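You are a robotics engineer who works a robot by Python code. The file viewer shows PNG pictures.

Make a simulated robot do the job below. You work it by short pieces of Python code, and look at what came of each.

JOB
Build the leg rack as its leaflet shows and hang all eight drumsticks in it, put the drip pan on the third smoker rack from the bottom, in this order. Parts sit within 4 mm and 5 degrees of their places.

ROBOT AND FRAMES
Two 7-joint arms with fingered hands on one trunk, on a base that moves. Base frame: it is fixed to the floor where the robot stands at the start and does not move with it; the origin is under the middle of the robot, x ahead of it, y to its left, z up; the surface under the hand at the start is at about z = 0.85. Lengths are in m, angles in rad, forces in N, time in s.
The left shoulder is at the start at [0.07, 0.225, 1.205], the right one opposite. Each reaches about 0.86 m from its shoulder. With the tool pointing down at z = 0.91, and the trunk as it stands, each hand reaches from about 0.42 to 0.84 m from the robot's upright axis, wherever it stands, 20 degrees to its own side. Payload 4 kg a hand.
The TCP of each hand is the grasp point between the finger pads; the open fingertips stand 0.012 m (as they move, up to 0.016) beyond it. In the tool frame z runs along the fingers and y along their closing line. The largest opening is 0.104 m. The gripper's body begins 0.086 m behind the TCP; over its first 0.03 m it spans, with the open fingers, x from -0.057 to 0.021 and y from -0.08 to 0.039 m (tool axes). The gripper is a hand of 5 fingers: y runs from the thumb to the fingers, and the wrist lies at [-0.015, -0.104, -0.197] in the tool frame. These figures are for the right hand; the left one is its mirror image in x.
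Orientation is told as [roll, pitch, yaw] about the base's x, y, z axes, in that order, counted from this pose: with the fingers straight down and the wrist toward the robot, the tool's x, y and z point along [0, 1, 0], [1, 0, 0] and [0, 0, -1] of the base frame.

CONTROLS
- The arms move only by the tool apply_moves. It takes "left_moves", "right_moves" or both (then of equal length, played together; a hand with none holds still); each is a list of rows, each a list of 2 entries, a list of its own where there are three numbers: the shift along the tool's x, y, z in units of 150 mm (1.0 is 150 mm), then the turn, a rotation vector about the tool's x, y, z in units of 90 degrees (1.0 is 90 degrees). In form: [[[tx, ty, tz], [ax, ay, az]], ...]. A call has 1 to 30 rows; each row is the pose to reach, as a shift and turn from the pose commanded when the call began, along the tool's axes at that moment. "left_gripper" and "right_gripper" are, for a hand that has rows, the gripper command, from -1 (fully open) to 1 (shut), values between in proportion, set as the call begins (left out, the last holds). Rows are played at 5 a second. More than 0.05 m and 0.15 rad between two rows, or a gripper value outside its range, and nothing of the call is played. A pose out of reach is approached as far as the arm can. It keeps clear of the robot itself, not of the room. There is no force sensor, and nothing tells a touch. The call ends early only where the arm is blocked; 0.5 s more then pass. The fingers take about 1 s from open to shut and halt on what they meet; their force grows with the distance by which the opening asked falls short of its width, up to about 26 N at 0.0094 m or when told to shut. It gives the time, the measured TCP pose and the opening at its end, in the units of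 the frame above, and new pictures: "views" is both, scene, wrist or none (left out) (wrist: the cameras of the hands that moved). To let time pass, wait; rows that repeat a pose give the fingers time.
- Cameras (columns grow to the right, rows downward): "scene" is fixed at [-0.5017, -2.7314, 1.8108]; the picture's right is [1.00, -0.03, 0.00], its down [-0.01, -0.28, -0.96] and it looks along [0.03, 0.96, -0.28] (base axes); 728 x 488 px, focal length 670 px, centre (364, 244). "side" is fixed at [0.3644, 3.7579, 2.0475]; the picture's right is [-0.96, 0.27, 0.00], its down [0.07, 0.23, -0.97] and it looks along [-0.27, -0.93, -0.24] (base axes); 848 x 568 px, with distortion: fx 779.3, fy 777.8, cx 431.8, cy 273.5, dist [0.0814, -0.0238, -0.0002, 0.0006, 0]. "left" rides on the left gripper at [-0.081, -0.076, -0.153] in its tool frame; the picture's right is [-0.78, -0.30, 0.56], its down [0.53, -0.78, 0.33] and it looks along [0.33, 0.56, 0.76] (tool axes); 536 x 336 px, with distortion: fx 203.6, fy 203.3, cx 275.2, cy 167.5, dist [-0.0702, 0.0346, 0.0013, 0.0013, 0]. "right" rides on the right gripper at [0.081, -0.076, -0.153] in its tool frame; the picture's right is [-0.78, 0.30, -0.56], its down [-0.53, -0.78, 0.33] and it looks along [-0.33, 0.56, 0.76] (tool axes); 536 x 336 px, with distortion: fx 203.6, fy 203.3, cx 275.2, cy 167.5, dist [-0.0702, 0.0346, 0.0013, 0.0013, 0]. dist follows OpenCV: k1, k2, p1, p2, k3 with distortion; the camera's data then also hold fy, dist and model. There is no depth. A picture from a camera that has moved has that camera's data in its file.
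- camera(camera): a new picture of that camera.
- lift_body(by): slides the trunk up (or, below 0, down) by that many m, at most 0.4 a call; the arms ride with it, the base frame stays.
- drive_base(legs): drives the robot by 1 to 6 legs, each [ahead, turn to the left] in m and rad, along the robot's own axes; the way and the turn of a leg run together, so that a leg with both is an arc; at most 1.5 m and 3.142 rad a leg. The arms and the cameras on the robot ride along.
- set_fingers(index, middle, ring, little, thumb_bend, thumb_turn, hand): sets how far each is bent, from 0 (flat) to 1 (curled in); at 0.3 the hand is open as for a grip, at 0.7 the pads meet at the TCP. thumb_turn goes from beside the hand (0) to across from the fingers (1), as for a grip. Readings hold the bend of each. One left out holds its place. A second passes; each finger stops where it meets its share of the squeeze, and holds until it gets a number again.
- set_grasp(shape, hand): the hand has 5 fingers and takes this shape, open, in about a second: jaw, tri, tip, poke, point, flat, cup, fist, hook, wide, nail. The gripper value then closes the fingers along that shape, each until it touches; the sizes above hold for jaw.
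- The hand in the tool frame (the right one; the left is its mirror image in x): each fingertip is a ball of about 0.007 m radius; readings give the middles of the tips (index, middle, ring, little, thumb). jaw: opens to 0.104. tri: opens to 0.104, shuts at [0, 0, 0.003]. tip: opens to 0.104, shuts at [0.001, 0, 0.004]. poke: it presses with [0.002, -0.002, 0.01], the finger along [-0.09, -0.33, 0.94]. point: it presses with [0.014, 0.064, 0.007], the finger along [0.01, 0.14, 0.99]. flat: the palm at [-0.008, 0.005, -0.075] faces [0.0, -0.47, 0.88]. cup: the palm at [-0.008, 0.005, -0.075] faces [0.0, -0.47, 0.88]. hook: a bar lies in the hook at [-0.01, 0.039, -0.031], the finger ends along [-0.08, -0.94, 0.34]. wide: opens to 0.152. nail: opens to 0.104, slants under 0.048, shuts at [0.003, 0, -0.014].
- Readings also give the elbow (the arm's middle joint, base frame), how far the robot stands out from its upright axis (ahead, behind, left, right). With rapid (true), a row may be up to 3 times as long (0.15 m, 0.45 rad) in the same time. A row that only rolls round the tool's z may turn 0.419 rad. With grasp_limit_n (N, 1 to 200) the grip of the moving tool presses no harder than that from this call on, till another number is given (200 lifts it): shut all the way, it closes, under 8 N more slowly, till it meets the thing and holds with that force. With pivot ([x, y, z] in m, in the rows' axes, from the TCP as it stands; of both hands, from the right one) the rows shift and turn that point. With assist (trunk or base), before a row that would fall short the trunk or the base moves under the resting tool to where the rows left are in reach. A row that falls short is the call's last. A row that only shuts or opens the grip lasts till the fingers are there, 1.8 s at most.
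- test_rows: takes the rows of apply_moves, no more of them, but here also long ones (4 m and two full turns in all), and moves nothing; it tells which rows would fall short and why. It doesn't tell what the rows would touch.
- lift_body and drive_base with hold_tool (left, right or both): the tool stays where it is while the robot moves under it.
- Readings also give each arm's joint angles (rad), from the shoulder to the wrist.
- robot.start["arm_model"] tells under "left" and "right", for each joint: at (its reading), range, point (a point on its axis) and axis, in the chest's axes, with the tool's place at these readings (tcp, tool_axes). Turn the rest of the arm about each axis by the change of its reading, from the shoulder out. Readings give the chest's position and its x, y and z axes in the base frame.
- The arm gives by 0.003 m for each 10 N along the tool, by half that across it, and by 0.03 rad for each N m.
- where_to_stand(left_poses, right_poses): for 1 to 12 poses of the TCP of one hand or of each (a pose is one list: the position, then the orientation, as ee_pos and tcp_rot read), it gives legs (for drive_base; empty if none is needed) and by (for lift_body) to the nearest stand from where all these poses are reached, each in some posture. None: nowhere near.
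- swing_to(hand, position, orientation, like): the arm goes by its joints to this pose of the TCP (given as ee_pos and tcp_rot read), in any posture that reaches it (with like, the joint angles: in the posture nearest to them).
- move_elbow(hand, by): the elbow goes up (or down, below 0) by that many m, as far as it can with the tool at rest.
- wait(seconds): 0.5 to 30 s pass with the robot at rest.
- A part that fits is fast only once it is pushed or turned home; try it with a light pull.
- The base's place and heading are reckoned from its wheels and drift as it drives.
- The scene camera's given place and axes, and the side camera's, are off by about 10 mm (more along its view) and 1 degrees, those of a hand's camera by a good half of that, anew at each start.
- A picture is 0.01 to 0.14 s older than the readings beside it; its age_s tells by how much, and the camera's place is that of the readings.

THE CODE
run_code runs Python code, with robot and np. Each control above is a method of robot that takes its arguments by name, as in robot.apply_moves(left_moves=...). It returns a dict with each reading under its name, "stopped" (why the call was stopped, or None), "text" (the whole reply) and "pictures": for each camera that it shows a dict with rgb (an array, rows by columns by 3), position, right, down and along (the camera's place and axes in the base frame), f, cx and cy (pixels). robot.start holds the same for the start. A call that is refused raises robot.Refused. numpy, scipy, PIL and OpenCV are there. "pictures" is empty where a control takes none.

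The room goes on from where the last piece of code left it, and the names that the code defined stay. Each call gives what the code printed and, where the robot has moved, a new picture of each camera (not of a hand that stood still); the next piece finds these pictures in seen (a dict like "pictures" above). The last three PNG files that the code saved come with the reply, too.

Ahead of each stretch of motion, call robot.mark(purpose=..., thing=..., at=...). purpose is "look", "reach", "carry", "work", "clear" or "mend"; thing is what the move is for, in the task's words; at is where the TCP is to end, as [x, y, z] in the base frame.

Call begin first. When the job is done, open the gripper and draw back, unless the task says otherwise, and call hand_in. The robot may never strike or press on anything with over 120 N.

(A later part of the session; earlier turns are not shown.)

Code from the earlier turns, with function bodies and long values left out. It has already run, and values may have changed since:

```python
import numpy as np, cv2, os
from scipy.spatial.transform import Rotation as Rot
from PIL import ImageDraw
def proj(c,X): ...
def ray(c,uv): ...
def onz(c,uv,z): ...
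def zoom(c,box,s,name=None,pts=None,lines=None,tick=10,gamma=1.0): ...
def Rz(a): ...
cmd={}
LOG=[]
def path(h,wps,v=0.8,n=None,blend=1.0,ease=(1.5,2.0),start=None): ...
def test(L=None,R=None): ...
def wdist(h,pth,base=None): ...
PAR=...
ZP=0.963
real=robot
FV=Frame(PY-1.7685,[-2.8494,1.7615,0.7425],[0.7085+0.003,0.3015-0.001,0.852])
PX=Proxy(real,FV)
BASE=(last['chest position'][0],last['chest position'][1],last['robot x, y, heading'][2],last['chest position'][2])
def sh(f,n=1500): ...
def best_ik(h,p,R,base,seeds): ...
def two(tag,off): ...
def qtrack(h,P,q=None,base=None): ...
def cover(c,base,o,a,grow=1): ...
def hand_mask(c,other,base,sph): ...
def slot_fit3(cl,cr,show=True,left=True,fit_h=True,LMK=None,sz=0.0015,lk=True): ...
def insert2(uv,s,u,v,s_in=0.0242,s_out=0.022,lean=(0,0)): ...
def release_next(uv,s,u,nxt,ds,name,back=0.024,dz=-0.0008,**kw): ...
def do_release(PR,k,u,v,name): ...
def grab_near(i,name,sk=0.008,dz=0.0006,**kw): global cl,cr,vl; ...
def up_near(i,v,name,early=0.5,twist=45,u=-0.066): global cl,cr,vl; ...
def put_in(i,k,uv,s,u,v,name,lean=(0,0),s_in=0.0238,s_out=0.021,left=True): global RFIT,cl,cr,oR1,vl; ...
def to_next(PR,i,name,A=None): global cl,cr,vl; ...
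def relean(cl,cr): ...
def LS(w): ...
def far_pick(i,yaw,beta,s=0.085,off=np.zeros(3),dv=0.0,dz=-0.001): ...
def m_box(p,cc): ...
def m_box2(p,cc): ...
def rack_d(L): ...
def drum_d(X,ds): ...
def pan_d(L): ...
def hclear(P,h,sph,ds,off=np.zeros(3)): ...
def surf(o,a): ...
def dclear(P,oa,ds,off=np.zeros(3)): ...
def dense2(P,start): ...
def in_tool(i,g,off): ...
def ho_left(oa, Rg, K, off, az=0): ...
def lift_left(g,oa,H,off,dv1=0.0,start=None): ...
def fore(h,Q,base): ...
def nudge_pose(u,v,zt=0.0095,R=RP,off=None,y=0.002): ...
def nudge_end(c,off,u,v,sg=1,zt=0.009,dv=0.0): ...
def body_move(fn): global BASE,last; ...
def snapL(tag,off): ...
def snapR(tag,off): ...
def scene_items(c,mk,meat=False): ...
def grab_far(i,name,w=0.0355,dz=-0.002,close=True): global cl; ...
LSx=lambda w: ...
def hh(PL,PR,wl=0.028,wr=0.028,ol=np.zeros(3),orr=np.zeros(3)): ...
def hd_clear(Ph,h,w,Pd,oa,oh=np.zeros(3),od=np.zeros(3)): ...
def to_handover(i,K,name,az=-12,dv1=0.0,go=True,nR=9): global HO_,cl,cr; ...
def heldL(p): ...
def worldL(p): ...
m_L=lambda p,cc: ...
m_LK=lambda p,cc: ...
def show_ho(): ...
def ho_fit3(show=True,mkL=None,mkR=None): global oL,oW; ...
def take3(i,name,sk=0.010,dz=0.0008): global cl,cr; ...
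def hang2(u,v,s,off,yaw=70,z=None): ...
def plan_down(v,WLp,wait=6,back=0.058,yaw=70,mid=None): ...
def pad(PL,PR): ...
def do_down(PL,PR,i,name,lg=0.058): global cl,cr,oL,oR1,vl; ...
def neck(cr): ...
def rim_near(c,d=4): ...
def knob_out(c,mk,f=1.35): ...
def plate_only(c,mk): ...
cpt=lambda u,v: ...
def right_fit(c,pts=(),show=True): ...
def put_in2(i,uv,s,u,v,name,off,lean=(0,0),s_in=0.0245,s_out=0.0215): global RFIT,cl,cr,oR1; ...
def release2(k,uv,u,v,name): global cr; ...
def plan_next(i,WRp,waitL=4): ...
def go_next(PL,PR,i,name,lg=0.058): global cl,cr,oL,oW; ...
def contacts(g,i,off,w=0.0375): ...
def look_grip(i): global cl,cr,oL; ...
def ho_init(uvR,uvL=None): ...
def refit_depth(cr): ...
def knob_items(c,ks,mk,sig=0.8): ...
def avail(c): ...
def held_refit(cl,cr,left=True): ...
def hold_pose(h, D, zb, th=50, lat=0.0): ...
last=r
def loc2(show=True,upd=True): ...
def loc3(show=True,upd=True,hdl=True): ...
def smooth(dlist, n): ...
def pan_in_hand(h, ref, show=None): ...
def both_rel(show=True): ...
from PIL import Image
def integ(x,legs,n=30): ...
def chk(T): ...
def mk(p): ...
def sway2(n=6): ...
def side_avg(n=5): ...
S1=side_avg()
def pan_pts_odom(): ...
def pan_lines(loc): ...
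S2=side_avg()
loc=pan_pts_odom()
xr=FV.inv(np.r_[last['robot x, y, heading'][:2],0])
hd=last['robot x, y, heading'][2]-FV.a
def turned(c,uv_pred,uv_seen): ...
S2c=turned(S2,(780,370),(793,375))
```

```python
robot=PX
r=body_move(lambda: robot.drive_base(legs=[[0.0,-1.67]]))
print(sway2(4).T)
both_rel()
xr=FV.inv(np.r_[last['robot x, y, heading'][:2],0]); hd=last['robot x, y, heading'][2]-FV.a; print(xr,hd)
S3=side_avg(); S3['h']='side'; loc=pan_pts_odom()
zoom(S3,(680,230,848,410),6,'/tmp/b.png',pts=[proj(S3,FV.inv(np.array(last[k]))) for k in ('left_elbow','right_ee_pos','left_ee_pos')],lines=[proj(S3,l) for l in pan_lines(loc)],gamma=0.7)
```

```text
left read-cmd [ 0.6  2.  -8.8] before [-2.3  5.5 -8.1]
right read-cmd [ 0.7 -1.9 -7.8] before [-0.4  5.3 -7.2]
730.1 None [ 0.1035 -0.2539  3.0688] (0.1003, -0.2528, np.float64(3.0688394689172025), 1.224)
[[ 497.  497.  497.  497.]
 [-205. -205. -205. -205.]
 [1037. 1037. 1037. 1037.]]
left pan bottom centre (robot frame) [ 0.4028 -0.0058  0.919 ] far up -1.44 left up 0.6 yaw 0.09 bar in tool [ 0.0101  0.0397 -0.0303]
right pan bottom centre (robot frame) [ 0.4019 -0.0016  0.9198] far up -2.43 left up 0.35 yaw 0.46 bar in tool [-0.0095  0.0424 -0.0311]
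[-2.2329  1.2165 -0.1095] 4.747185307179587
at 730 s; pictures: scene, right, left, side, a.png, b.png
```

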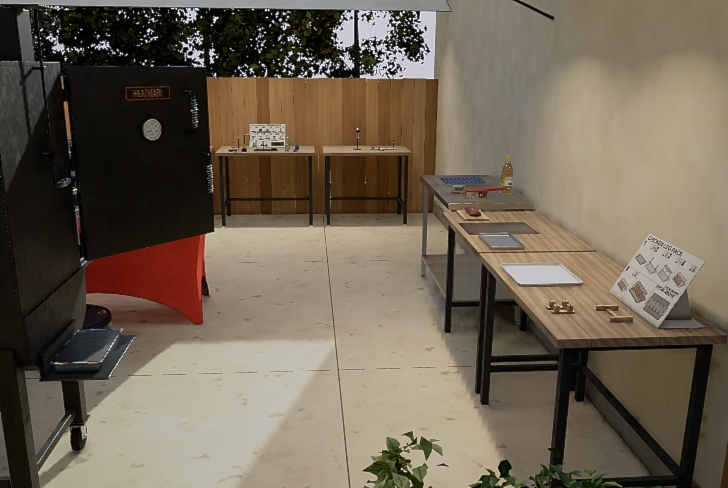

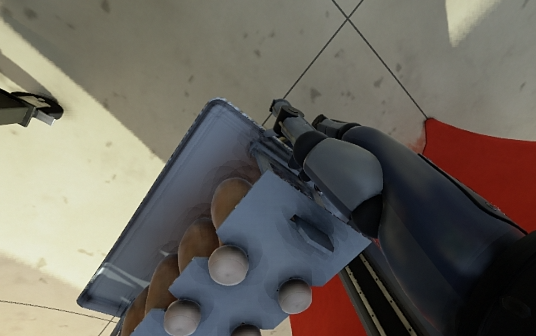

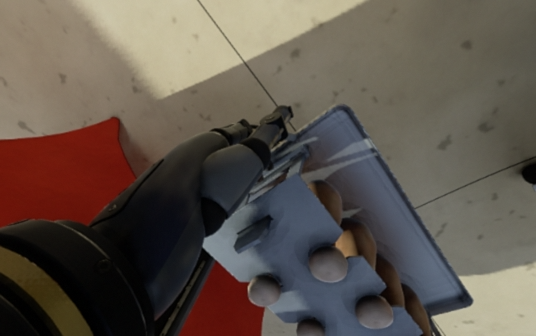

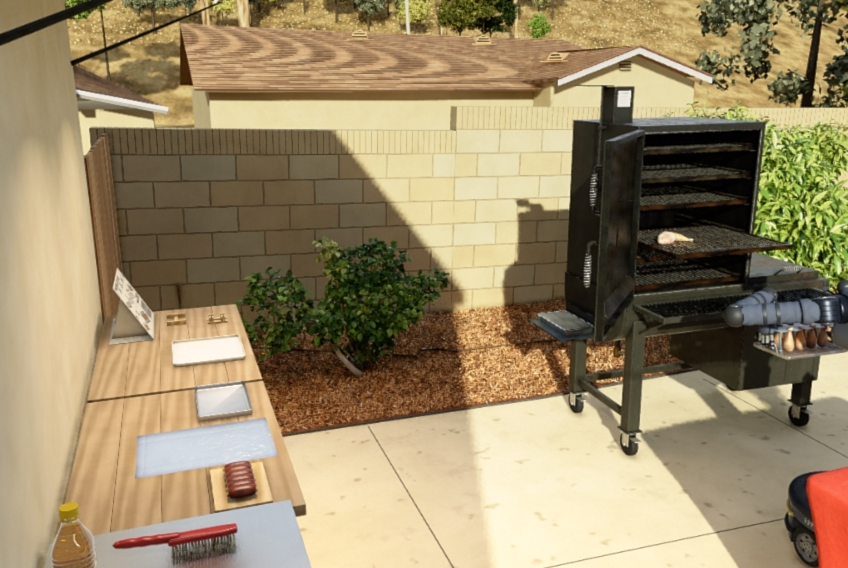

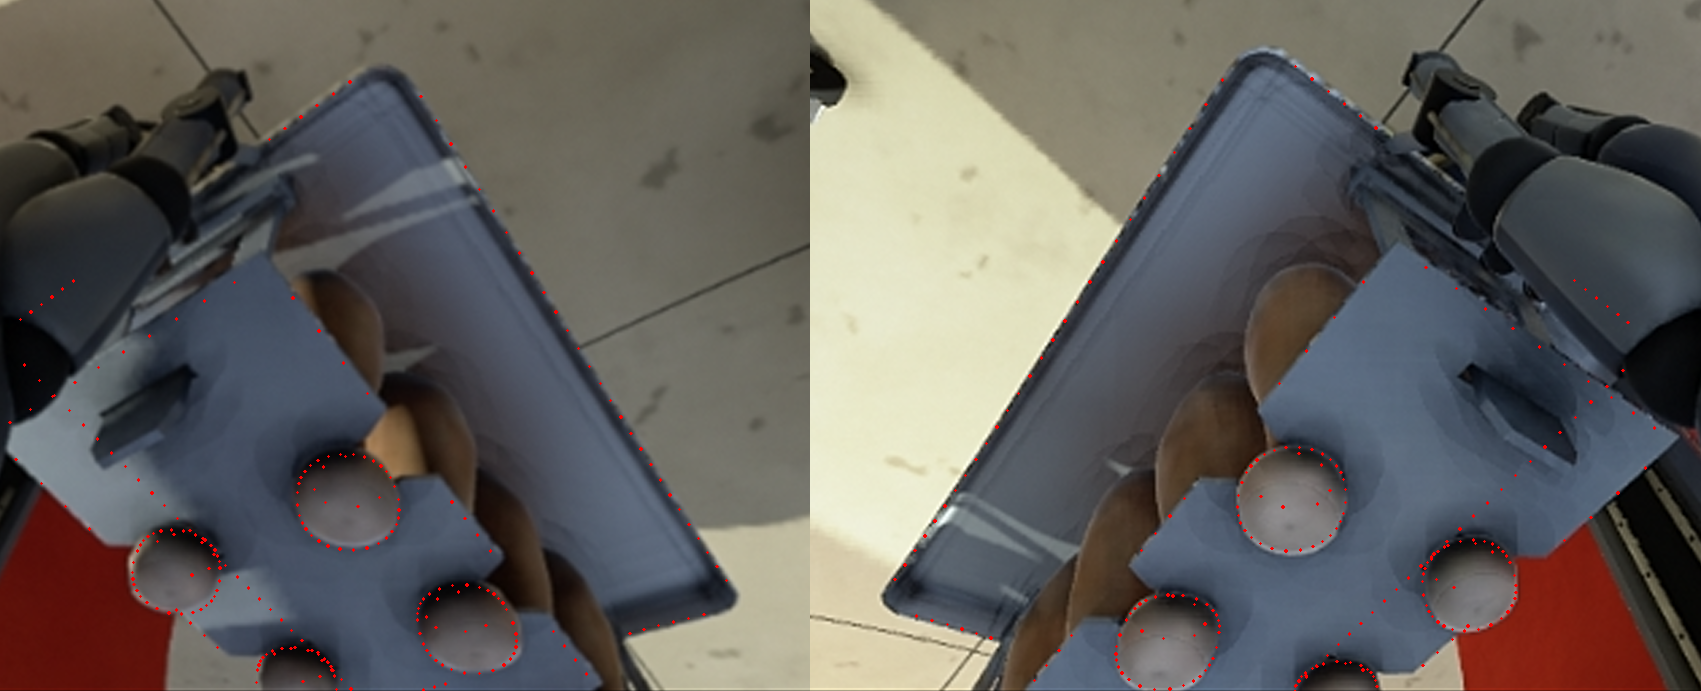

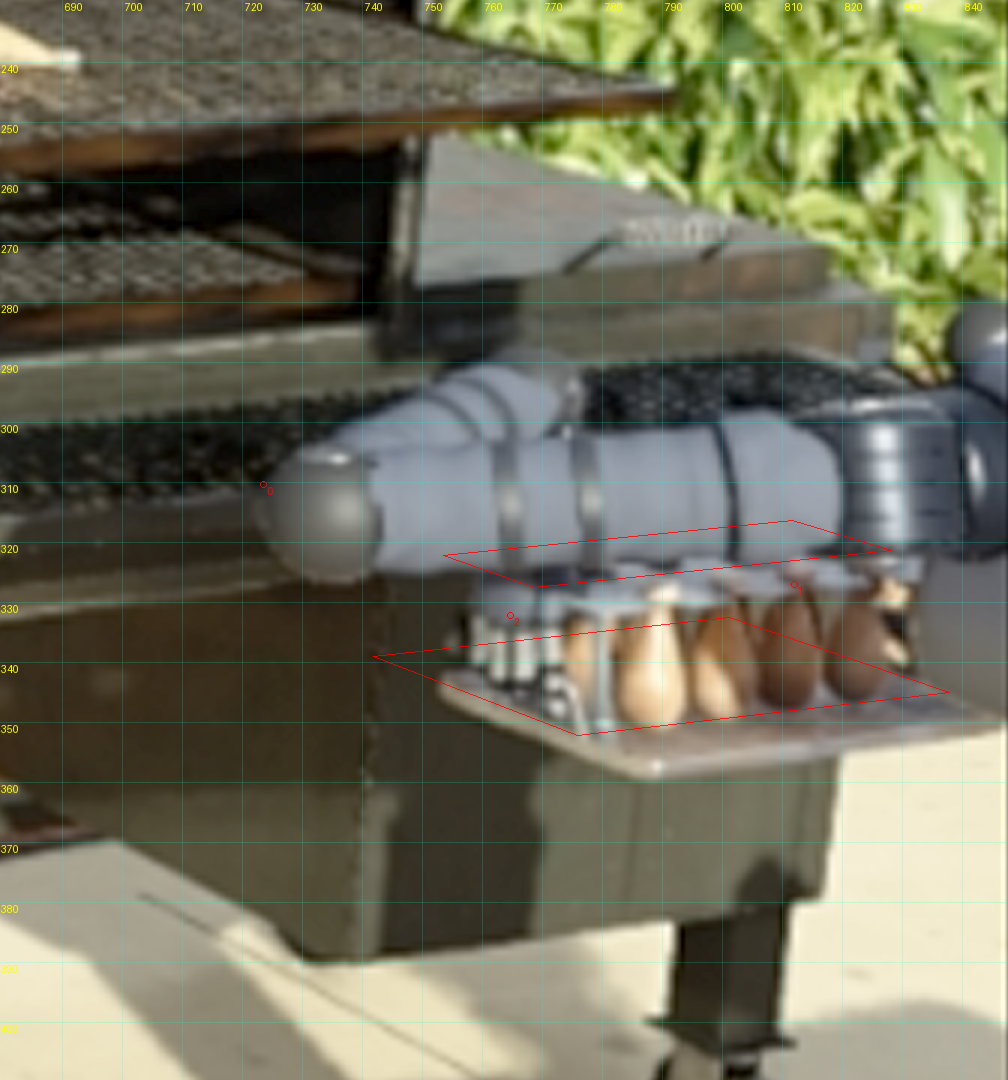

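```python
robot=PX
def to_odom(c):
    d=dict(c); d['position']=FV.inv(np.array(c['position']))
    for k in ('right','down','along'): d[k]=FV.Q.T@np.array(c[k])
    return d
def ortho(c,z,x0,x1,y0,y1,s=400):
    xs=np.arange(x1,x0,-1/s); ys=np.arange(y0,y1,1/s); X,Y=np.meshgrid(xs,ys); P=np.stack([X,Y,np.full_like(X,z)],-1)
    uv=proj(c,P).astype(np.float32); v=P-c['position']; cs=(v@c['along'])/np.linalg.norm(v,axis=-1); uv[cs<0.5]=-1e4
    return cv2.remap(c['rgb'],uv[...,0],uv[...,1],cv2.INTER_CUBIC)
for i in range(168,180): print(i,LOG[i]['h'],LOG[i].get('tag'),np.round(LOG[i]['position'],3),np.round(LOG[i]['along'],2))
NL,NR=to_odom(LOG[-2]),to_odom(LOG[-1]); print(NL['h'],NL['position'],NR['h'],NR['position'])
im=Image.new('RGB',(536*3,336*2))
for j,i in enumerate(range(171,177)): im.paste(Image.fromarray(LOG[i]['rgb']),((j%3)*536,(j//3)*336))
im.save('/tmp/a.png')
```

```text
168 left leg2 L [-1.142  1.466  1.511] [ 0.4  -0.05 -0.92]
169 right leg2b R [-0.87   1.767  1.51 ] [ 0.09 -0.39 -0.91]
170 left leg2b L [-1.145  1.466  1.51 ] [ 0.4  -0.05 -0.92]
171 right front R [-2.384  0.623  1.505] [ 0.22  0.35 -0.91]
172 left front L [-1.971  0.65   1.505] [-0.27  0.31 -0.91]
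173 right mishap R [-2.38   0.623  1.507] [ 0.22  0.35 -0.91]
174 left mishap L [-1.971  0.648  1.505] [-0.27  0.31 -0.91]
175 right low R [-2.383  0.625  1.291] [ 0.22  0.35 -0.91]
176 left low L [-1.972  0.652  1.292] [-0.27  0.31 -0.91]
177 right turn R [-2.619  1.764  1.291] [ 0.14 -0.39 -0.91]
178 left turn L [-2.848  1.418  1.292] [ 0.41  0.03 -0.91]
179 right red R [-2.674  1.92   1.284] [-0.06 -0.43 -0.9 ]
left [-2.0208  0.7288  1.038 ] right [-2.4204  0.7129  1.037 ]
at 730 s; pictures: a.png
```

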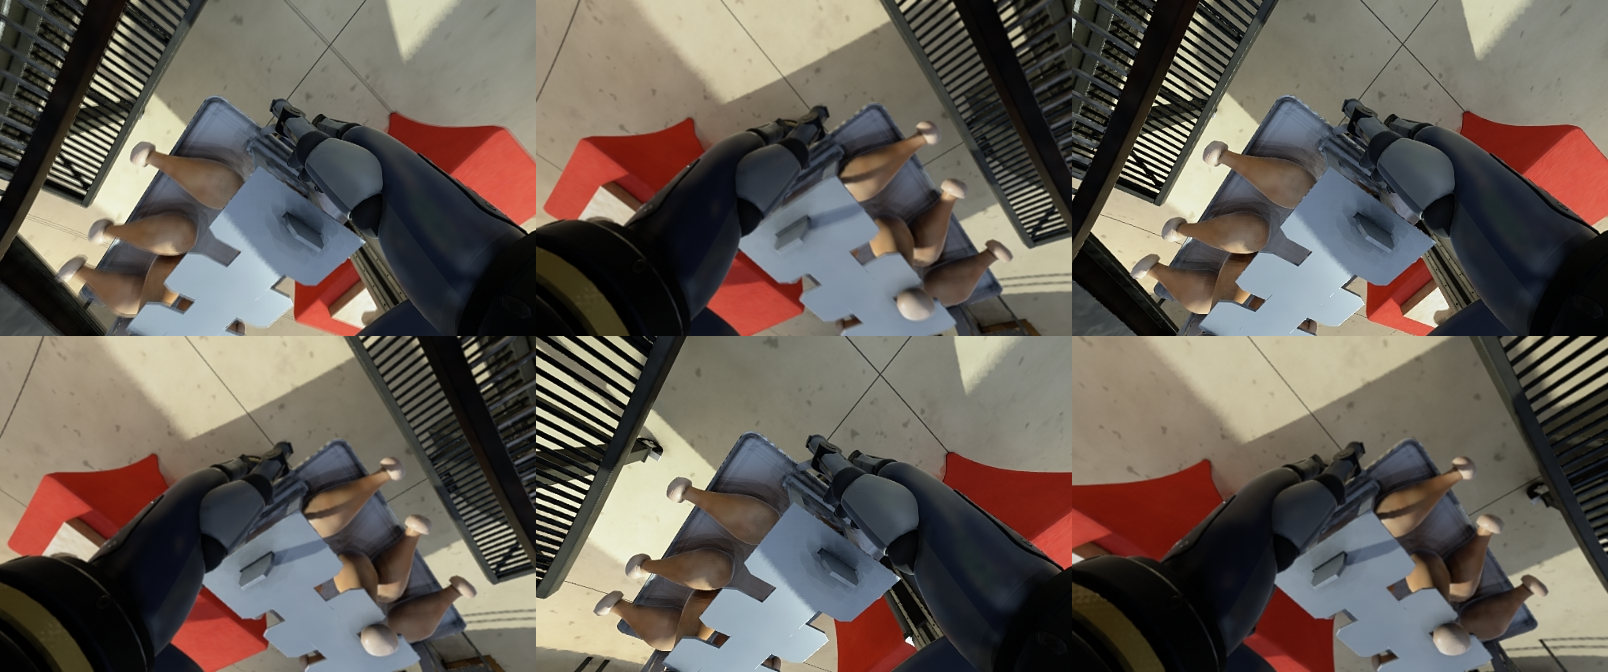

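```python
robot=PX
box=(-3.4,-1.0,-0.1,1.7); s=340
def prep(im): g=cv2.cvtColor(im,cv2.COLOR_RGB2GRAY).astype(np.float32); return g
O={k:ortho(c,0.0,*box,s=s) for k,c in (('oR',LOG[175]),('oL',LOG[176]),('nR',NR),('nL',NL))}
H,Wd=O['oR'].shape[:2]
im=Image.new('RGB',(Wd*2,H*2))
for j,k in enumerate(('oL','oR','nL','nR')): im.paste(Image.fromarray(O[k]),((j%2)*Wd,(j//2)*H))
im.save('/tmp/a.png'); print(H,Wd)
```

```text
612 816
at 730 s; pictures: a.png
```

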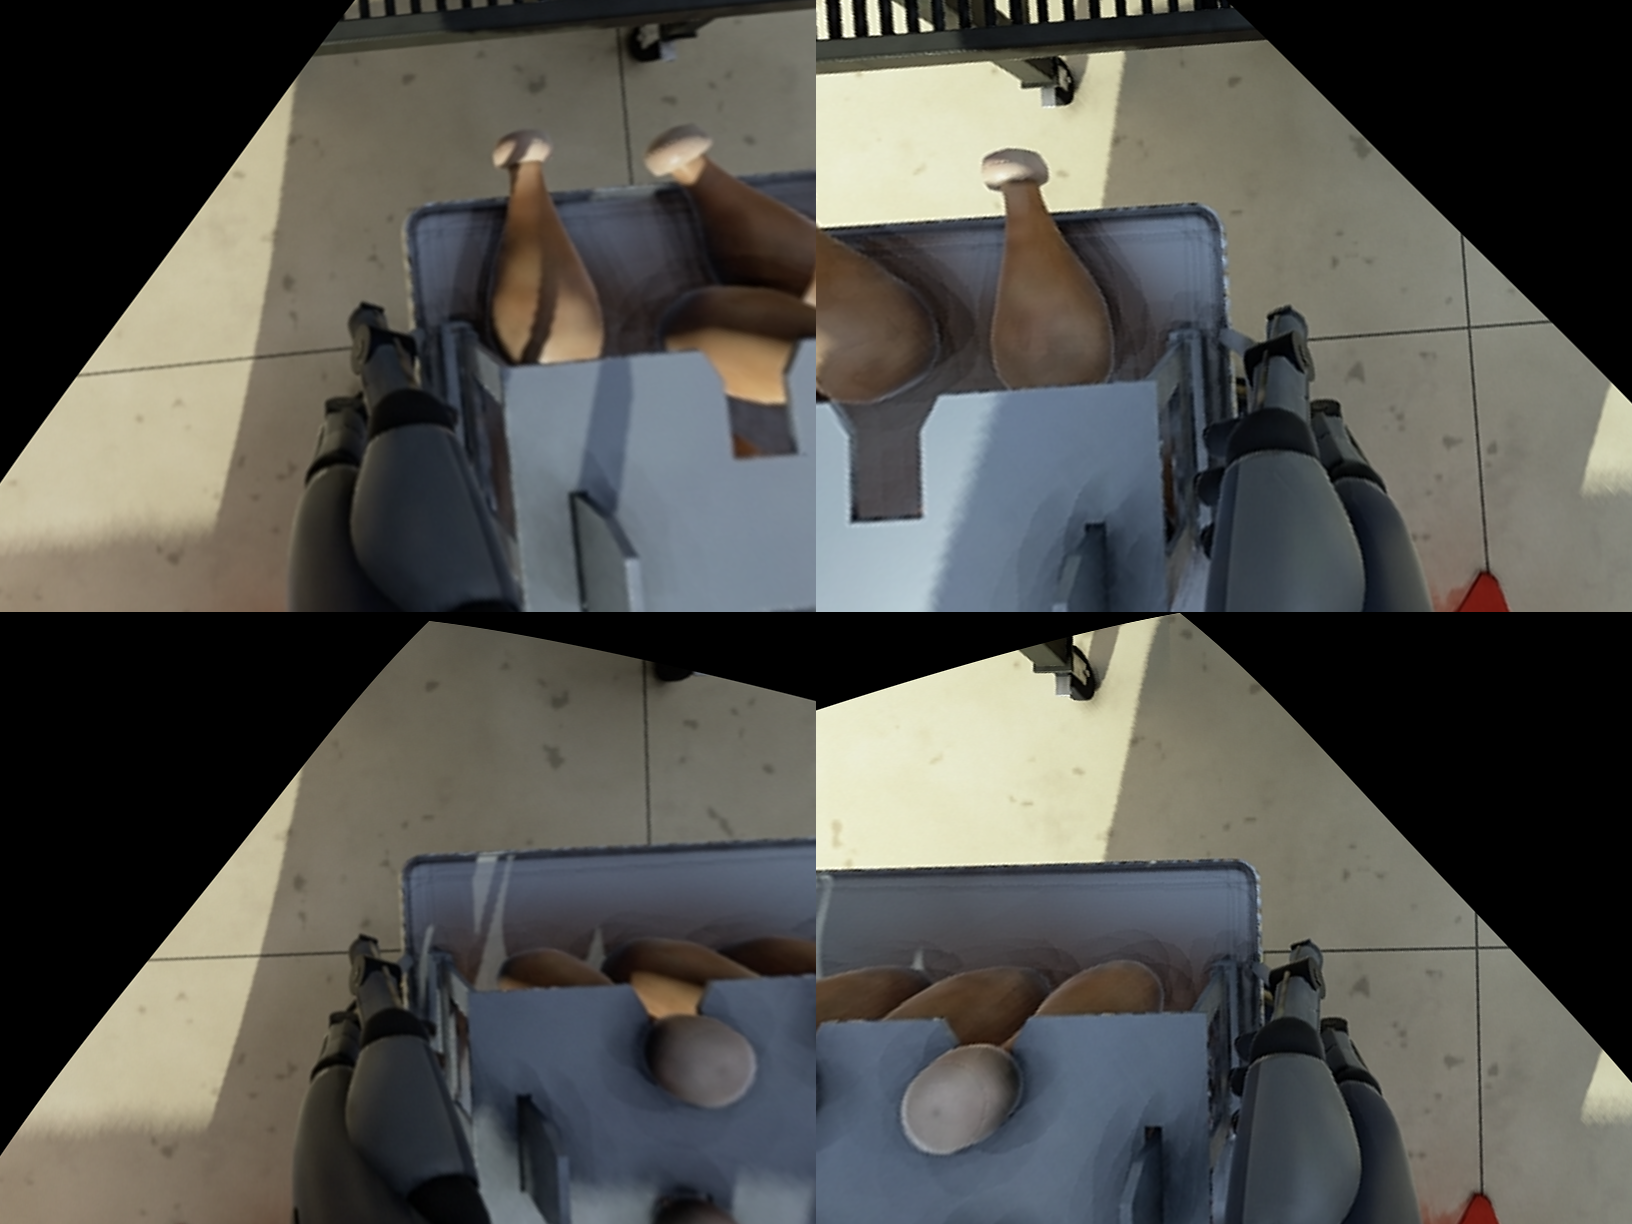

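```python
robot=PX
def hpf(im):
    g=np.log(prep(im)+8); return cv2.GaussianBlur(g,(0,0),1.2)-cv2.GaussianBlur(g,(0,0),7)
def poly(p): m=np.zeros((H,Wd),np.uint8); cv2.fillPoly(m,[np.array(p,np.int32)],1); return m
MK={'L':poly([(420,45),(640,45),(640,120),(470,130),(390,190),(330,300),(280,560),(60,540),(150,370)]),'R':poly([(40,90),(190,90),(270,115),(420,60),(700,330),(770,420),(740,560),(620,560),(520,300),(420,190),(260,190),(140,140),(40,190)])}
def w2p(P): return np.stack([(box[1]-P[...,0])*s,(P[...,1]-box[2])*s],-1)
def p2w(p): return np.stack([box[1]-p[...,0]/s,box[2]+p[...,1]/s],-1)
from scipy.ndimage import map_coordinates as mc
from scipy.optimize import minimize
C0=np.array([-2.233,0.72]); FIT={}
for k in 'LR':
    A_=hpf(O['o'+k]); B_=hpf(O['n'+k]); yy,xx=np.nonzero(MK[k]); Pw=p2w(np.stack([xx,yy],1).astype(float))[::3]; a_=A_[yy,xx][::3]
    def sc(q):
        c_,s_=np.cos(q[2]),np.sin(q[2]); Pn=(Pw-C0)@np.array([[c_,s_],[-s_,c_]])+C0+q[:2]; pp=w2p(Pn); b_=np.clip(mc(B_,[pp[:,1],pp[:,0]],order=1),-.15,.15); return -np.corrcoef(np.clip(a_,-.15,.15),b_)[0,1]
    best=min(((sc(np.array([dx,dy,da])),dx,dy,da) for dx in np.arange(-.08,.01,.01) for dy in np.arange(-.04,.05,.01) for da in (-.065,-.05,-.035)))
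    r_=minimize(sc,best[1:],method='Nelder-Mead',options=dict(xatol=1e-4,fatol=1e-5,initial_simplex=np.array(best[1:])+np.vstack([np.zeros(3),np.eye(3)*0.005]))); FIT[k]=r_.x; print(k,r_.x.round(4),r_.fun)
```

```text
L [-0.0323 -0.0106 -0.0618] -0.8879043708973805
R [-0.0306 -0.0122 -0.0542] -0.45354367440249954
at 730 s; pictures: none, as the robot has not moved
```

```python
robot=PX
QO=Rz(-0.06); 
def o2n(c):
    d=dict(c); d['position']=QO@(np.array(c['position'])-np.r_[C0,0])+np.r_[C0,0]+[-0.0315,-0.011,0]
    for k in ('right','down','along'): d[k]=QO@np.array(c[k])
    return d
def to_rob(c,xr,hd):
    d=dict(c); Q=Rz(-hd); d['position']=Q@(np.array(c['position'])-[xr[0],xr[1],0])
    for k in ('right','down','along'): d[k]=Q@np.array(c[k])
    return d
X3,H3=xr.copy(),hd
OV={i:to_rob(o2n(LOG[i]),X3,H3) for i in range(171,177)}
def orthoR(c,z,x0,x1,y0,y1,s,g=0.55):
    xs=np.arange(x1,x0,-1/s); ys=np.arange(y1,y0,-1/s); Y,X=np.meshgrid(ys,xs); P=np.stack([X,Y,np.full_like(X,z)],-1)
    uv=proj(c,P).astype(np.float32); v=P-c['position']; cs=(v@c['along'])/np.linalg.norm(v,axis=-1); uv[cs<0.5]=-1e4
    im=(255*(cv2.remap(c['rgb'],uv[...,0],uv[...,1],cv2.INTER_CUBIC)/255.)**g).astype(np.uint8); I=Image.fromarray(im); D=ImageDraw.Draw(I,'RGBA')
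    for x_ in np.arange(np.ceil(x0/0.02)*0.02,x1,0.02): D.line([(0,(x1-x_)*s),(I.width,(x1-x_)*s)],fill=(0,255,255,50)); D.text((1,(x1-x_)*s),'%.2f'%x_,fill=(255,255,0,255))
    for y_ in np.arange(np.ceil(y0/0.05)*0.05,y1,0.05): D.line([((y1-y_)*s,0),((y1-y_)*s,I.height)],fill=(0,255,255,50)); D.text(((y1-y_)*s+1,1),'%.2f'%y_,fill=(255,255,0,255))
    return I
ims=[orthoR(OV[i],1.22,0.64,0.86,-0.32,0.48,2000) for i in (173,174)]
im=Image.new('RGB',(ims[0].width,ims[0].height*2)); im.paste(ims[0],(0,0)); im.paste(ims[1],(0,ims[0].height)); im.save('/tmp/a.png')
print([OV[i]['position'].round(3) for i in (173,174)])
```

```text
[array([ 0.588, -0.205,  1.507]), array([0.602, 0.204, 1.505])]
at 730 s; pictures: a.png
```

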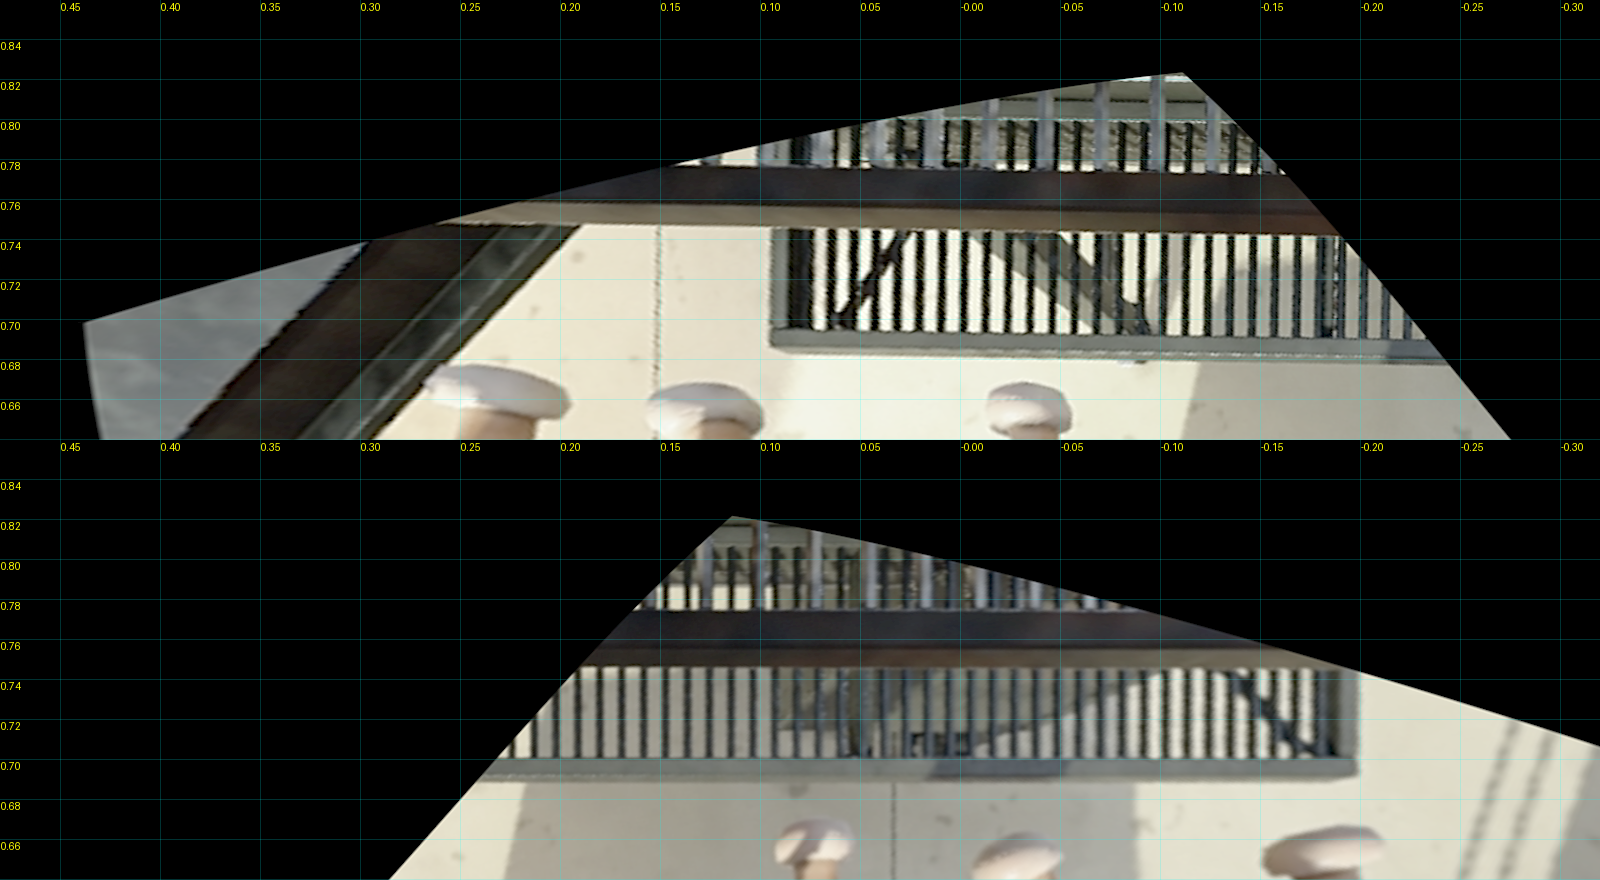

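```python
robot=PX
sh(qtrack); sh(best_ik); sh(wdist); sh(path); sh(test) if False else None
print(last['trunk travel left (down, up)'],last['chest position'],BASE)
for h in cmd:
    xv=last['robot x, y, heading']; p,R=cmd[h]; Q=Rz(-xv[2]); pr=Q@(p-[xv[0],xv[1],0]); Rr=Q@R; p0,R0=hold_pose(h,0.403,0.925,48); print(h,pr.round(4),p0.round(4),np.degrees(Rot.from_matrix(Rr@R0.T).as_rotvec()).round(2))
    pr=Q@(np.array(last[h+'_ee_pos'])-[xv[0],xv[1],0]); print('  read',pr.round(4),last[h+'_tcp_rot'],last[h+'_joint angles'],last[h+'_bend'])
```

```text
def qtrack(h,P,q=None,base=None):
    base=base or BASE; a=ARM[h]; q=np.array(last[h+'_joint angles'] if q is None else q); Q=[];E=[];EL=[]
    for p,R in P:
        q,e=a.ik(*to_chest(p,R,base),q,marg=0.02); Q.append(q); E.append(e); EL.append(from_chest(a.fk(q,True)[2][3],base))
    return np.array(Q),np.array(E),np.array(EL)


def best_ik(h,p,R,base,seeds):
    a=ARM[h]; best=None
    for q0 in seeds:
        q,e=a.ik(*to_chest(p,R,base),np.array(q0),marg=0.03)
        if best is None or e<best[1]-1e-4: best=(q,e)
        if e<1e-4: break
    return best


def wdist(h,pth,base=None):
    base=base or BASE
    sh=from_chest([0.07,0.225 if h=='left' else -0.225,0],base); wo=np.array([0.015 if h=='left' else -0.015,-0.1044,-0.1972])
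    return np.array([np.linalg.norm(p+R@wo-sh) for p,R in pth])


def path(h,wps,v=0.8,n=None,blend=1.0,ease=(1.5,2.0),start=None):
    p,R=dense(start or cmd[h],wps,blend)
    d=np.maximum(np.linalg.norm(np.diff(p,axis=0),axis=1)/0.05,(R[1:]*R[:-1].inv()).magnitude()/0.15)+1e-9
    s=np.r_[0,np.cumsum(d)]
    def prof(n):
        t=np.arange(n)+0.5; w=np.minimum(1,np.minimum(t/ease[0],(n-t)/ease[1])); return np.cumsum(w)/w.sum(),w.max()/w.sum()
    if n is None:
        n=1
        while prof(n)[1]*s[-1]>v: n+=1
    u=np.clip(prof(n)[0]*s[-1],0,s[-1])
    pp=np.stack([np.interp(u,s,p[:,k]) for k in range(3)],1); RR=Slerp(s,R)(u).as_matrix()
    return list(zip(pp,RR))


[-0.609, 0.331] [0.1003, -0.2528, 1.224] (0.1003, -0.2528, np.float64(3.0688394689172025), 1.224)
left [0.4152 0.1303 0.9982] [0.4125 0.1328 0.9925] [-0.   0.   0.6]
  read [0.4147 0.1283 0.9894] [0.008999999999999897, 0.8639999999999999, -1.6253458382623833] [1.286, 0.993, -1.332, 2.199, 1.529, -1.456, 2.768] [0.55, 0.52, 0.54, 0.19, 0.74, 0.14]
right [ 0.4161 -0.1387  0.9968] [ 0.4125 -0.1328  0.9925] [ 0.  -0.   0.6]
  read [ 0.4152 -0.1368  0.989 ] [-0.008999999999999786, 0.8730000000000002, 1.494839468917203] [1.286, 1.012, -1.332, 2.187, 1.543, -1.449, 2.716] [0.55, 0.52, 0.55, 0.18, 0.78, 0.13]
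at 730 s; pictures: none, as the robot has not moved
```

```python
robot=PX
for cz in (1.44,1.40):
  B0=(0.003,0,0.0,cz)
  for h in ('left',):
    z0=0.811+cz-1.1145
    P=[hold_pose(h,D,z,49) for D,z in [(0.403,z0),(0.385,z0),(0.37,z0),(0.37,1.18),(0.37,1.22),(0.37,1.27),(0.42,1.27),(0.48,1.27),(0.54,1.27),(0.6,1.27),(0.64,1.27),(0.67,1.27),(0.70,1.26),(0.70,1.23),(0.72,1.23),(0.74,1.23)]]
    Q_,E_,EL_=qtrack(h,P,base=B0); wd=wdist(h,P,B0)
    for (p,R),q,e,el,w in zip(P,Q_,E_,EL_,wd): print(cz,p.round(3),q.round(2),round(e,4),el.round(2),round(w,3))
print([j['range'] for j in real.start['arm_model']['left']['joints']] if 'joints' in real.start['arm_model']['left'] else real.start['arm_model']['left'].keys())
```

```text
1.44 [0.413 0.133 1.205] [ 1.29  1.   -1.34  2.2   1.52 -1.46  2.75] 0.0 [0.26 0.49 1.39] 0.326
1.44 [0.394 0.133 1.205] [ 1.28  1.02 -1.34  2.27  1.52 -1.46  2.79] 0.0 [0.25 0.5  1.39] 0.308
1.44 [0.38  0.133 1.205] [ 1.27  1.05 -1.34  2.32  1.51 -1.45  2.82] 0.0002 [0.25 0.5  1.39] 0.293
1.44 [0.38  0.133 1.248] [ 1.36  1.04 -1.27  2.32  1.64 -1.53  2.84] 0.0 [0.25 0.5  1.41] 0.292
1.44 [0.38  0.133 1.288] [ 1.45  1.02 -1.22  2.3   1.75 -1.6   2.86] 0.0 [0.26 0.5  1.42] 0.297
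1.44 [0.38  0.133 1.338] [ 1.55  0.99 -1.15  2.26  1.88 -1.69  2.89] 0.0 [0.27 0.49 1.45] 0.311
1.44 [0.43  0.133 1.338] [ 1.54  0.92 -1.18  2.08  1.83 -1.71  2.78] 0.0 [0.29 0.48 1.44] 0.358
1.44 [0.49  0.133 1.338] [ 1.55  0.83 -1.2   1.86  1.76 -1.73  2.64] 0.0 [0.31 0.46 1.44] 0.416
1.44 [0.55  0.133 1.338] [ 1.56  0.72 -1.23  1.6   1.71 -1.74  2.49] 0.0 [0.33 0.43 1.44] 0.474
1.44 [0.609 0.133 1.338] [ 1.59  0.58 -1.25  1.31  1.66 -1.75  2.32] 0.0001 [0.36 0.39 1.45] 0.532
1.44 [0.65  0.133 1.338] [ 1.61  0.47 -1.27  1.07  1.62 -1.75  2.19] 0.0001 [0.37 0.36 1.46] 0.572
1.44 [0.68  0.133 1.338] [ 1.64  0.37 -1.29  0.84  1.6  -1.75  2.07] 0.0001 [0.39 0.33 1.47] 0.601
1.44 [0.709 0.133 1.328] [ 1.66  0.22 -1.31  0.51  1.57 -1.72  1.89] 0.0 [0.4  0.28 1.47] 0.629
1.44 [0.709 0.133 1.298] [ 1.61  0.25 -1.31  0.57  1.56 -1.68  1.91] 0.0 [0.4  0.29 1.46] 0.625
1.44 [0.729 0.133 1.298] [ 1.65  0.07 -1.32  0.19  1.54 -1.67  1.71] 0.0036 [0.4  0.23 1.47] 0.645
1.44 [0.75  0.133 1.298] [ 1.62  0.2  -1.32  0.45  1.55 -1.66  1.85] 0.0225 [0.4  0.27 1.46] 0.665
1.4 [0.413 0.133 1.165] [ 1.29  1.   -1.34  2.2   1.52 -1.46  2.75] 0.0 [0.26 0.49 1.35] 0.326
1.4 [0.394 0.133 1.165] [ 1.28  1.02 -1.34  2.27  1.52 -1.46  2.79] 0.0 [0.25 0.5  1.35] 0.308
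1.4 [0.38  0.133 1.165] [ 1.27  1.05 -1.34  2.32  1.51 -1.45  2.82] 0.0002 [0.25 0.5  1.35] 0.293
1.4 [0.38  0.133 1.248] [ 1.45  1.02 -1.22  2.3   1.75 -1.6   2.86] 0.0001 [0.26 0.5  1.38] 0.297
1.4 [0.38  0.133 1.288] [ 1.53  1.   -1.16  2.27  1.86 -1.67  2.88] 0.0 [0.27 0.49 1.4 ] 0.307
1.4 [0.38  0.133 1.338] [ 1.64  0.96 -1.11  2.2   1.98 -1.76  2.91] 0.0 [0.28 0.48 1.42] 0.326
1.4 [0.43  0.133 1.338] [ 1.62  0.89 -1.14  2.03  1.9  -1.78  2.79] 0.0 [0.29 0.47 1.42] 0.372
1.4 [0.49  0.133 1.338] [ 1.62  0.8  -1.17  1.81  1.82 -1.8   2.65] 0.0 [0.32 0.45 1.42] 0.428
1.4 [0.55  0.133 1.338] [ 1.63  0.69 -1.2   1.55  1.75 -1.81  2.5 ] 0.0 [0.34 0.42 1.42] 0.484
1.4 [0.609 0.133 1.338] [ 1.65  0.56 -1.23  1.25  1.68 -1.82  2.32] 0.0001 [0.36 0.38 1.43] 0.542
1.4 [0.65  0.133 1.338] [ 1.68  0.44 -1.25  1.    1.64 -1.82  2.18] 0.0001 [0.38 0.35 1.44] 0.58
1.4 [0.68  0.133 1.338] [ 1.71  0.33 -1.27  0.76  1.6  -1.81  2.04] 0.0001 [0.39 0.31 1.45] 0.61
1.4 [0.709 0.133 1.328] [ 1.74  0.15 -1.3   0.37  1.57 -1.78  1.83] 0.0001 [0.4  0.26 1.46] 0.636
1.4 [0.709 0.133 1.298] [ 1.68  0.21 -1.3   0.49  1.57 -1.74  1.88] 0.0001 [0.4  0.27 1.44] 0.631
1.4 [0.729 0.133 1.298] [ 1.73  0.   -1.32  0.05  1.53 -1.73  1.64] 0.0116 [0.4  0.21 1.46] 0.65
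1.4 [0.75  0.133 1.298] [ 1.73  0.01 -1.31  0.05  1.53 -1.71  1.65] 0.0336 [0.4  0.21 1.46] 0.67
dict_keys(['at', 'range', 'point', 'axis', 'slides', 'tcp', 'tool_axes'])
at 730 s; pictures: none, as the robot has not moved
```

```python
robot=PX
pl=pan_lines(loc)[0]; print(proj(S3,pl).round(1))
zoom(S3,(745,325,848,370),14,'/tmp/a.png',gamma=0.7)
S3c=to_rob(turned(S3,(776,352.2),(787.5,357.3)),X3,H3)
for z in (1.217,1.227,1.237):
    L_=onz(S3c,(675.5,253.8),z); R_=onz(S3c,(791.5,243.8),z); print(z,L_.round(3),R_.round(3),'len',np.linalg.norm(R_-L_).round(3),'leg tip',onz(S3c,(692.5,239.5),z+0.015).round(3),onz(S3c,(692.5,239.5),z+0.03).round(3),'thigh',onz(S3c,(665,238),z+0.025).round(3),'post',onz(S3c,(748.5,233.5),z).round(3))
```

```text
[[741.9 338.9]
 [801.2 332.5]
 [837.9 345. ]
 [775.8 352.1]
 [741.9 338.9]]
1.217 [0.796 0.427 1.217] [ 0.822 -0.268  1.217] len 0.696 leg tip [1.013 0.181 1.232] [0.949 0.227 1.247] thigh [1.049 0.322 1.242] post [ 1.125 -0.252  1.217]
1.227 [0.757 0.454 1.227] [ 0.783 -0.232  1.227] len 0.687 leg tip [0.97  0.212 1.242] [0.907 0.258 1.257] thigh [1.006 0.351 1.252] post [ 1.082 -0.216  1.227]
1.237 [0.718 0.482 1.237] [ 0.744 -0.197  1.237] len 0.679 leg tip [0.928 0.243 1.252] [0.864 0.289 1.267] thigh [0.962 0.38  1.262] post [ 1.039 -0.181  1.237]
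at 730 s; pictures: a.png
```

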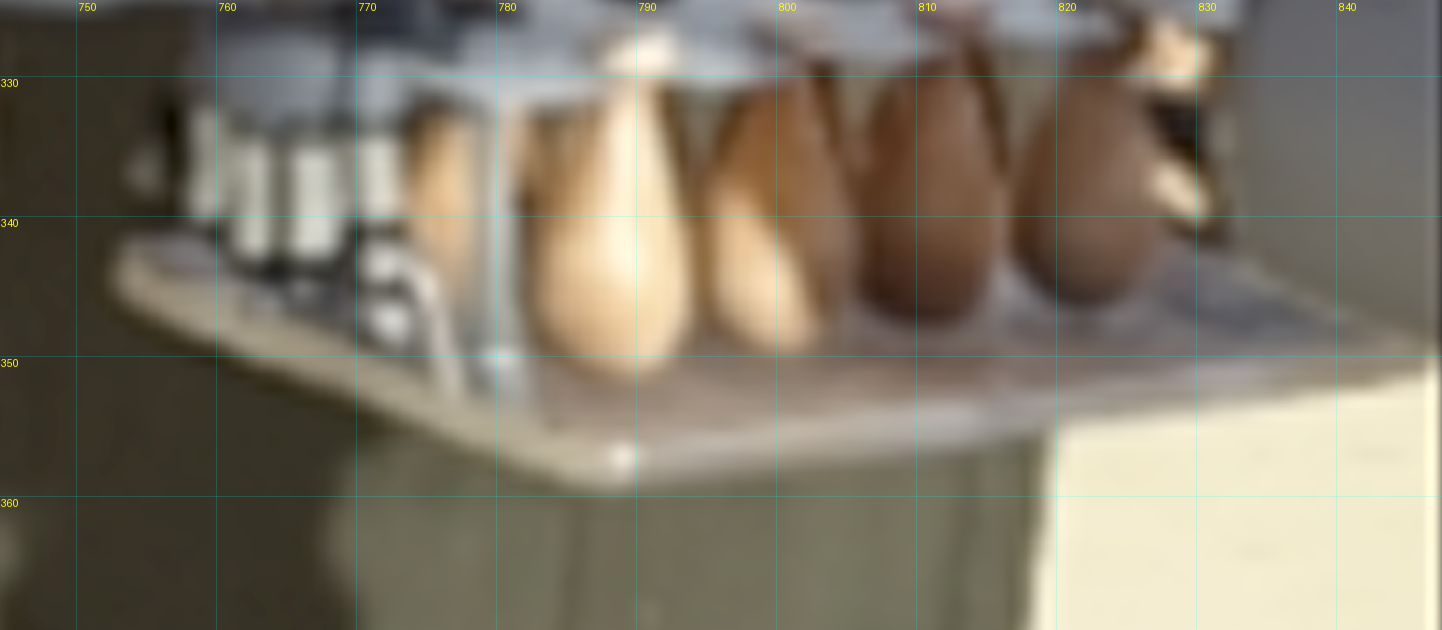

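```python
robot=PX
r=body_move(lambda: robot.drive_base(legs=[[0.21,0.0]]))
print(sway2(4).T)
both_rel()
xr=FV.inv(np.r_[last['robot x, y, heading'][:2],0]); hd=last['robot x, y, heading'][2]-FV.a; print(xr,hd,(Rz(-H3)@(xr-X3)).round(4))
S4=side_avg(); S4['h']='side'; loc=pan_pts_odom()
zoom(S4,(680,230,848,410),6,'/tmp/b.png',pts=[proj(S4,FV.inv(np.array(last[k]))) for k in ('left_elbow','right_ee_pos','left_ee_pos')],lines=[proj(S4,l) for l in pan_lines(loc)],gamma=0.7)
```

```text
left read-cmd [  3.5   0.4 -10.9] before [ 0.6  2.  -8.8]
right read-cmd [ 4.2 -3.2 -9.7] before [ 0.7 -1.9 -7.8]
734.5 None [-0.1084 -0.2378  3.0698] (-0.1096, -0.2376, np.float64(3.069839468917202), 1.2241)
[[ 493.  493.  493.  493.]
 [-206. -206. -206. -206.]
 [1033. 1033. 1033. 1033.]]
Traceback (most recent call last):
  File "code310", line 29, in both_rel
    for h in ('left','right'): SEATV[h]=pan_in_hand(h,SEATV[h])
                                        ~~~~~~~~~~~^^^^^^^^^^^^
  File "code310", line 24, in pan_in_hand
    pr,Rr=tool_of(d); pw_,Rw=x_['read']; Q=Rw@Rr.T; ctr=pw_+Q@(pw(0,0,0.852)-pr); A=Q@Rz(PY); sg=1 if h=='left' else -1
          ~~~~~~~^^^
  File "code20", line 9, in tool_of
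    cc=cam_of(c,p); tc=toolcam(c['h'],p); R=Rc(cc).T@Rc(tc); return cc['position']-R@tc['position'],R
                       ~~~~~~~^^^^^^^^^^
  File "code20", line 6, in toolcam
    p=p or PAR; c=dict(position=CAMN[h],right=AXN[h][0],down=AXN[h][1],along=AXN[h][2],f=203.6,fy=203.3,cx=275.2,cy=167.5,dist=R0['dist'],h=h)
                                                                                                                               ~~^^^^^^^^
IndexError: only integers, slices (`:`), ellipsis (`...`), numpy.newaxis (`None`) and integer or boolean arrays are valid indices
at 735 s; pictures: scene, right, left, side
```

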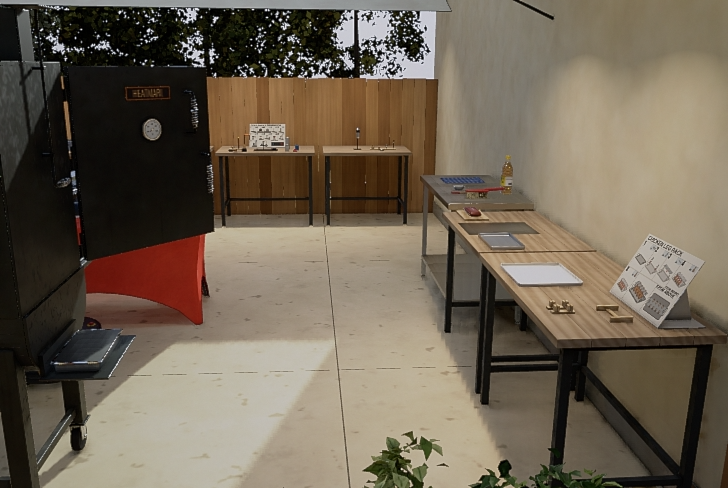

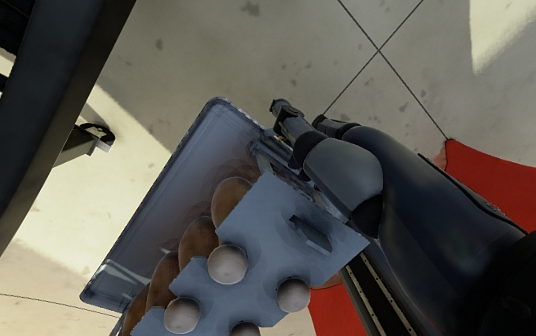

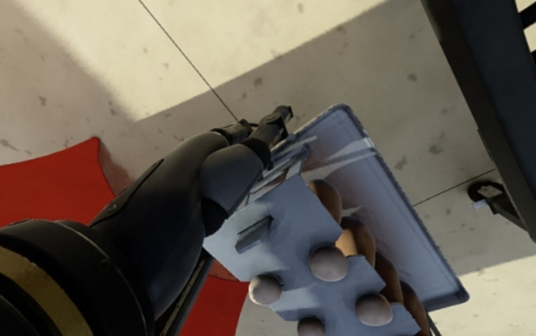

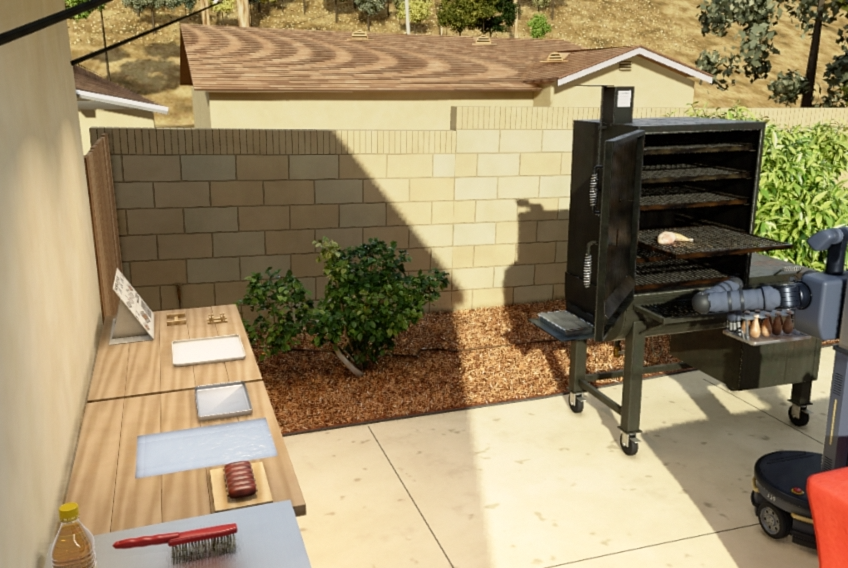

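```python
robot=PX
R0=dict(real.start['pictures']['right'])
import types
mine={'s','box','H','Wd','O','P','pts','mk','x0','T','loc','poly','prep','ortho','FIT','C0','MK','Q','p0','B0','R0','A_','B_','L_','R_','pl','xv','xr','hd','z0','wd','a','b','c','acc','goal','legs','p','R','pr','Rr','cz','z','w','e','q','el','best','sc','mc','im','ims','chk','integ','hpf','w2p','p2w','NL','NR','OV','QO','X3','H3','S1','S2','S3','S4','Pw','yy','xx','k','j','i','h','r','f','turned','to_odom','to_rob','o2n','orthoR','side_avg','minimize','fsolve','Q_','E_','EL_'}
import dis
def gl(code):
    o={i_.argval for i_ in dis.get_instructions(code) if i_.opname=='LOAD_GLOBAL'}
    for c_ in code.co_consts:
        if isinstance(c_,types.CodeType): o|=gl(c_)
    return o
need=['both_rel','play','snap','snapL','snapR','hp','hook_pose','hold_pose','smooth','both','path','overlay','duo','loc3','plate_only','nudge_pose','nudge_end','test','qtrack','hook_clear','from_cmd','offs','bundle','tri','m_handle2','swing2','pad']; seen_=set(); 
while need:
    n_=need.pop()
    if n_ in seen_: continue
    seen_.add(n_); g_=globals().get(n_)
    if isinstance(g_,types.FunctionType):
        u_=gl(g_.__code__); bad=u_&mine
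        if bad: print(n_,bad)
        need+=list(u_)
```

```text
toolcam {'R0'}
at 735 s; pictures: none, as the robot has not moved
```

```python
robot=PX
both_rel()
xr=FV.inv(np.r_[last['robot x, y, heading'][:2],0]); hd=last['robot x, y, heading'][2]-FV.a; print(xr,hd,(Rz(-H3)@(xr-X3)).round(4))
S4=side_avg(); S4['h']='side'; loc=pan_pts_odom()
zoom(S4,(680,230,848,410),6,'/tmp/b.png',pts=[proj(S4,FV.inv(np.array(last[k]))) for k in ('left_elbow','right_ee_pos','left_ee_pos')],lines=[proj(S4,l) for l in pan_lines(loc)],gamma=0.7)
```

```text
left pan bottom centre (robot frame) [ 0.4    -0.0049  0.9165] far up -1.4 left up 0.43 yaw 0.21 bar in tool [ 0.0102  0.0398 -0.0301]
right pan bottom centre (robot frame) [ 0.3982 -0.0001  0.9168] far up -2.34 left up 0.19 yaw 0.48 bar in tool [-0.0097  0.0421 -0.0308]
[-2.2262  1.0041 -0.1095] 4.748185307179586 [ 0.2125 -0.0007  0.    ]
at 735 s; pictures: a.png, b.png
```

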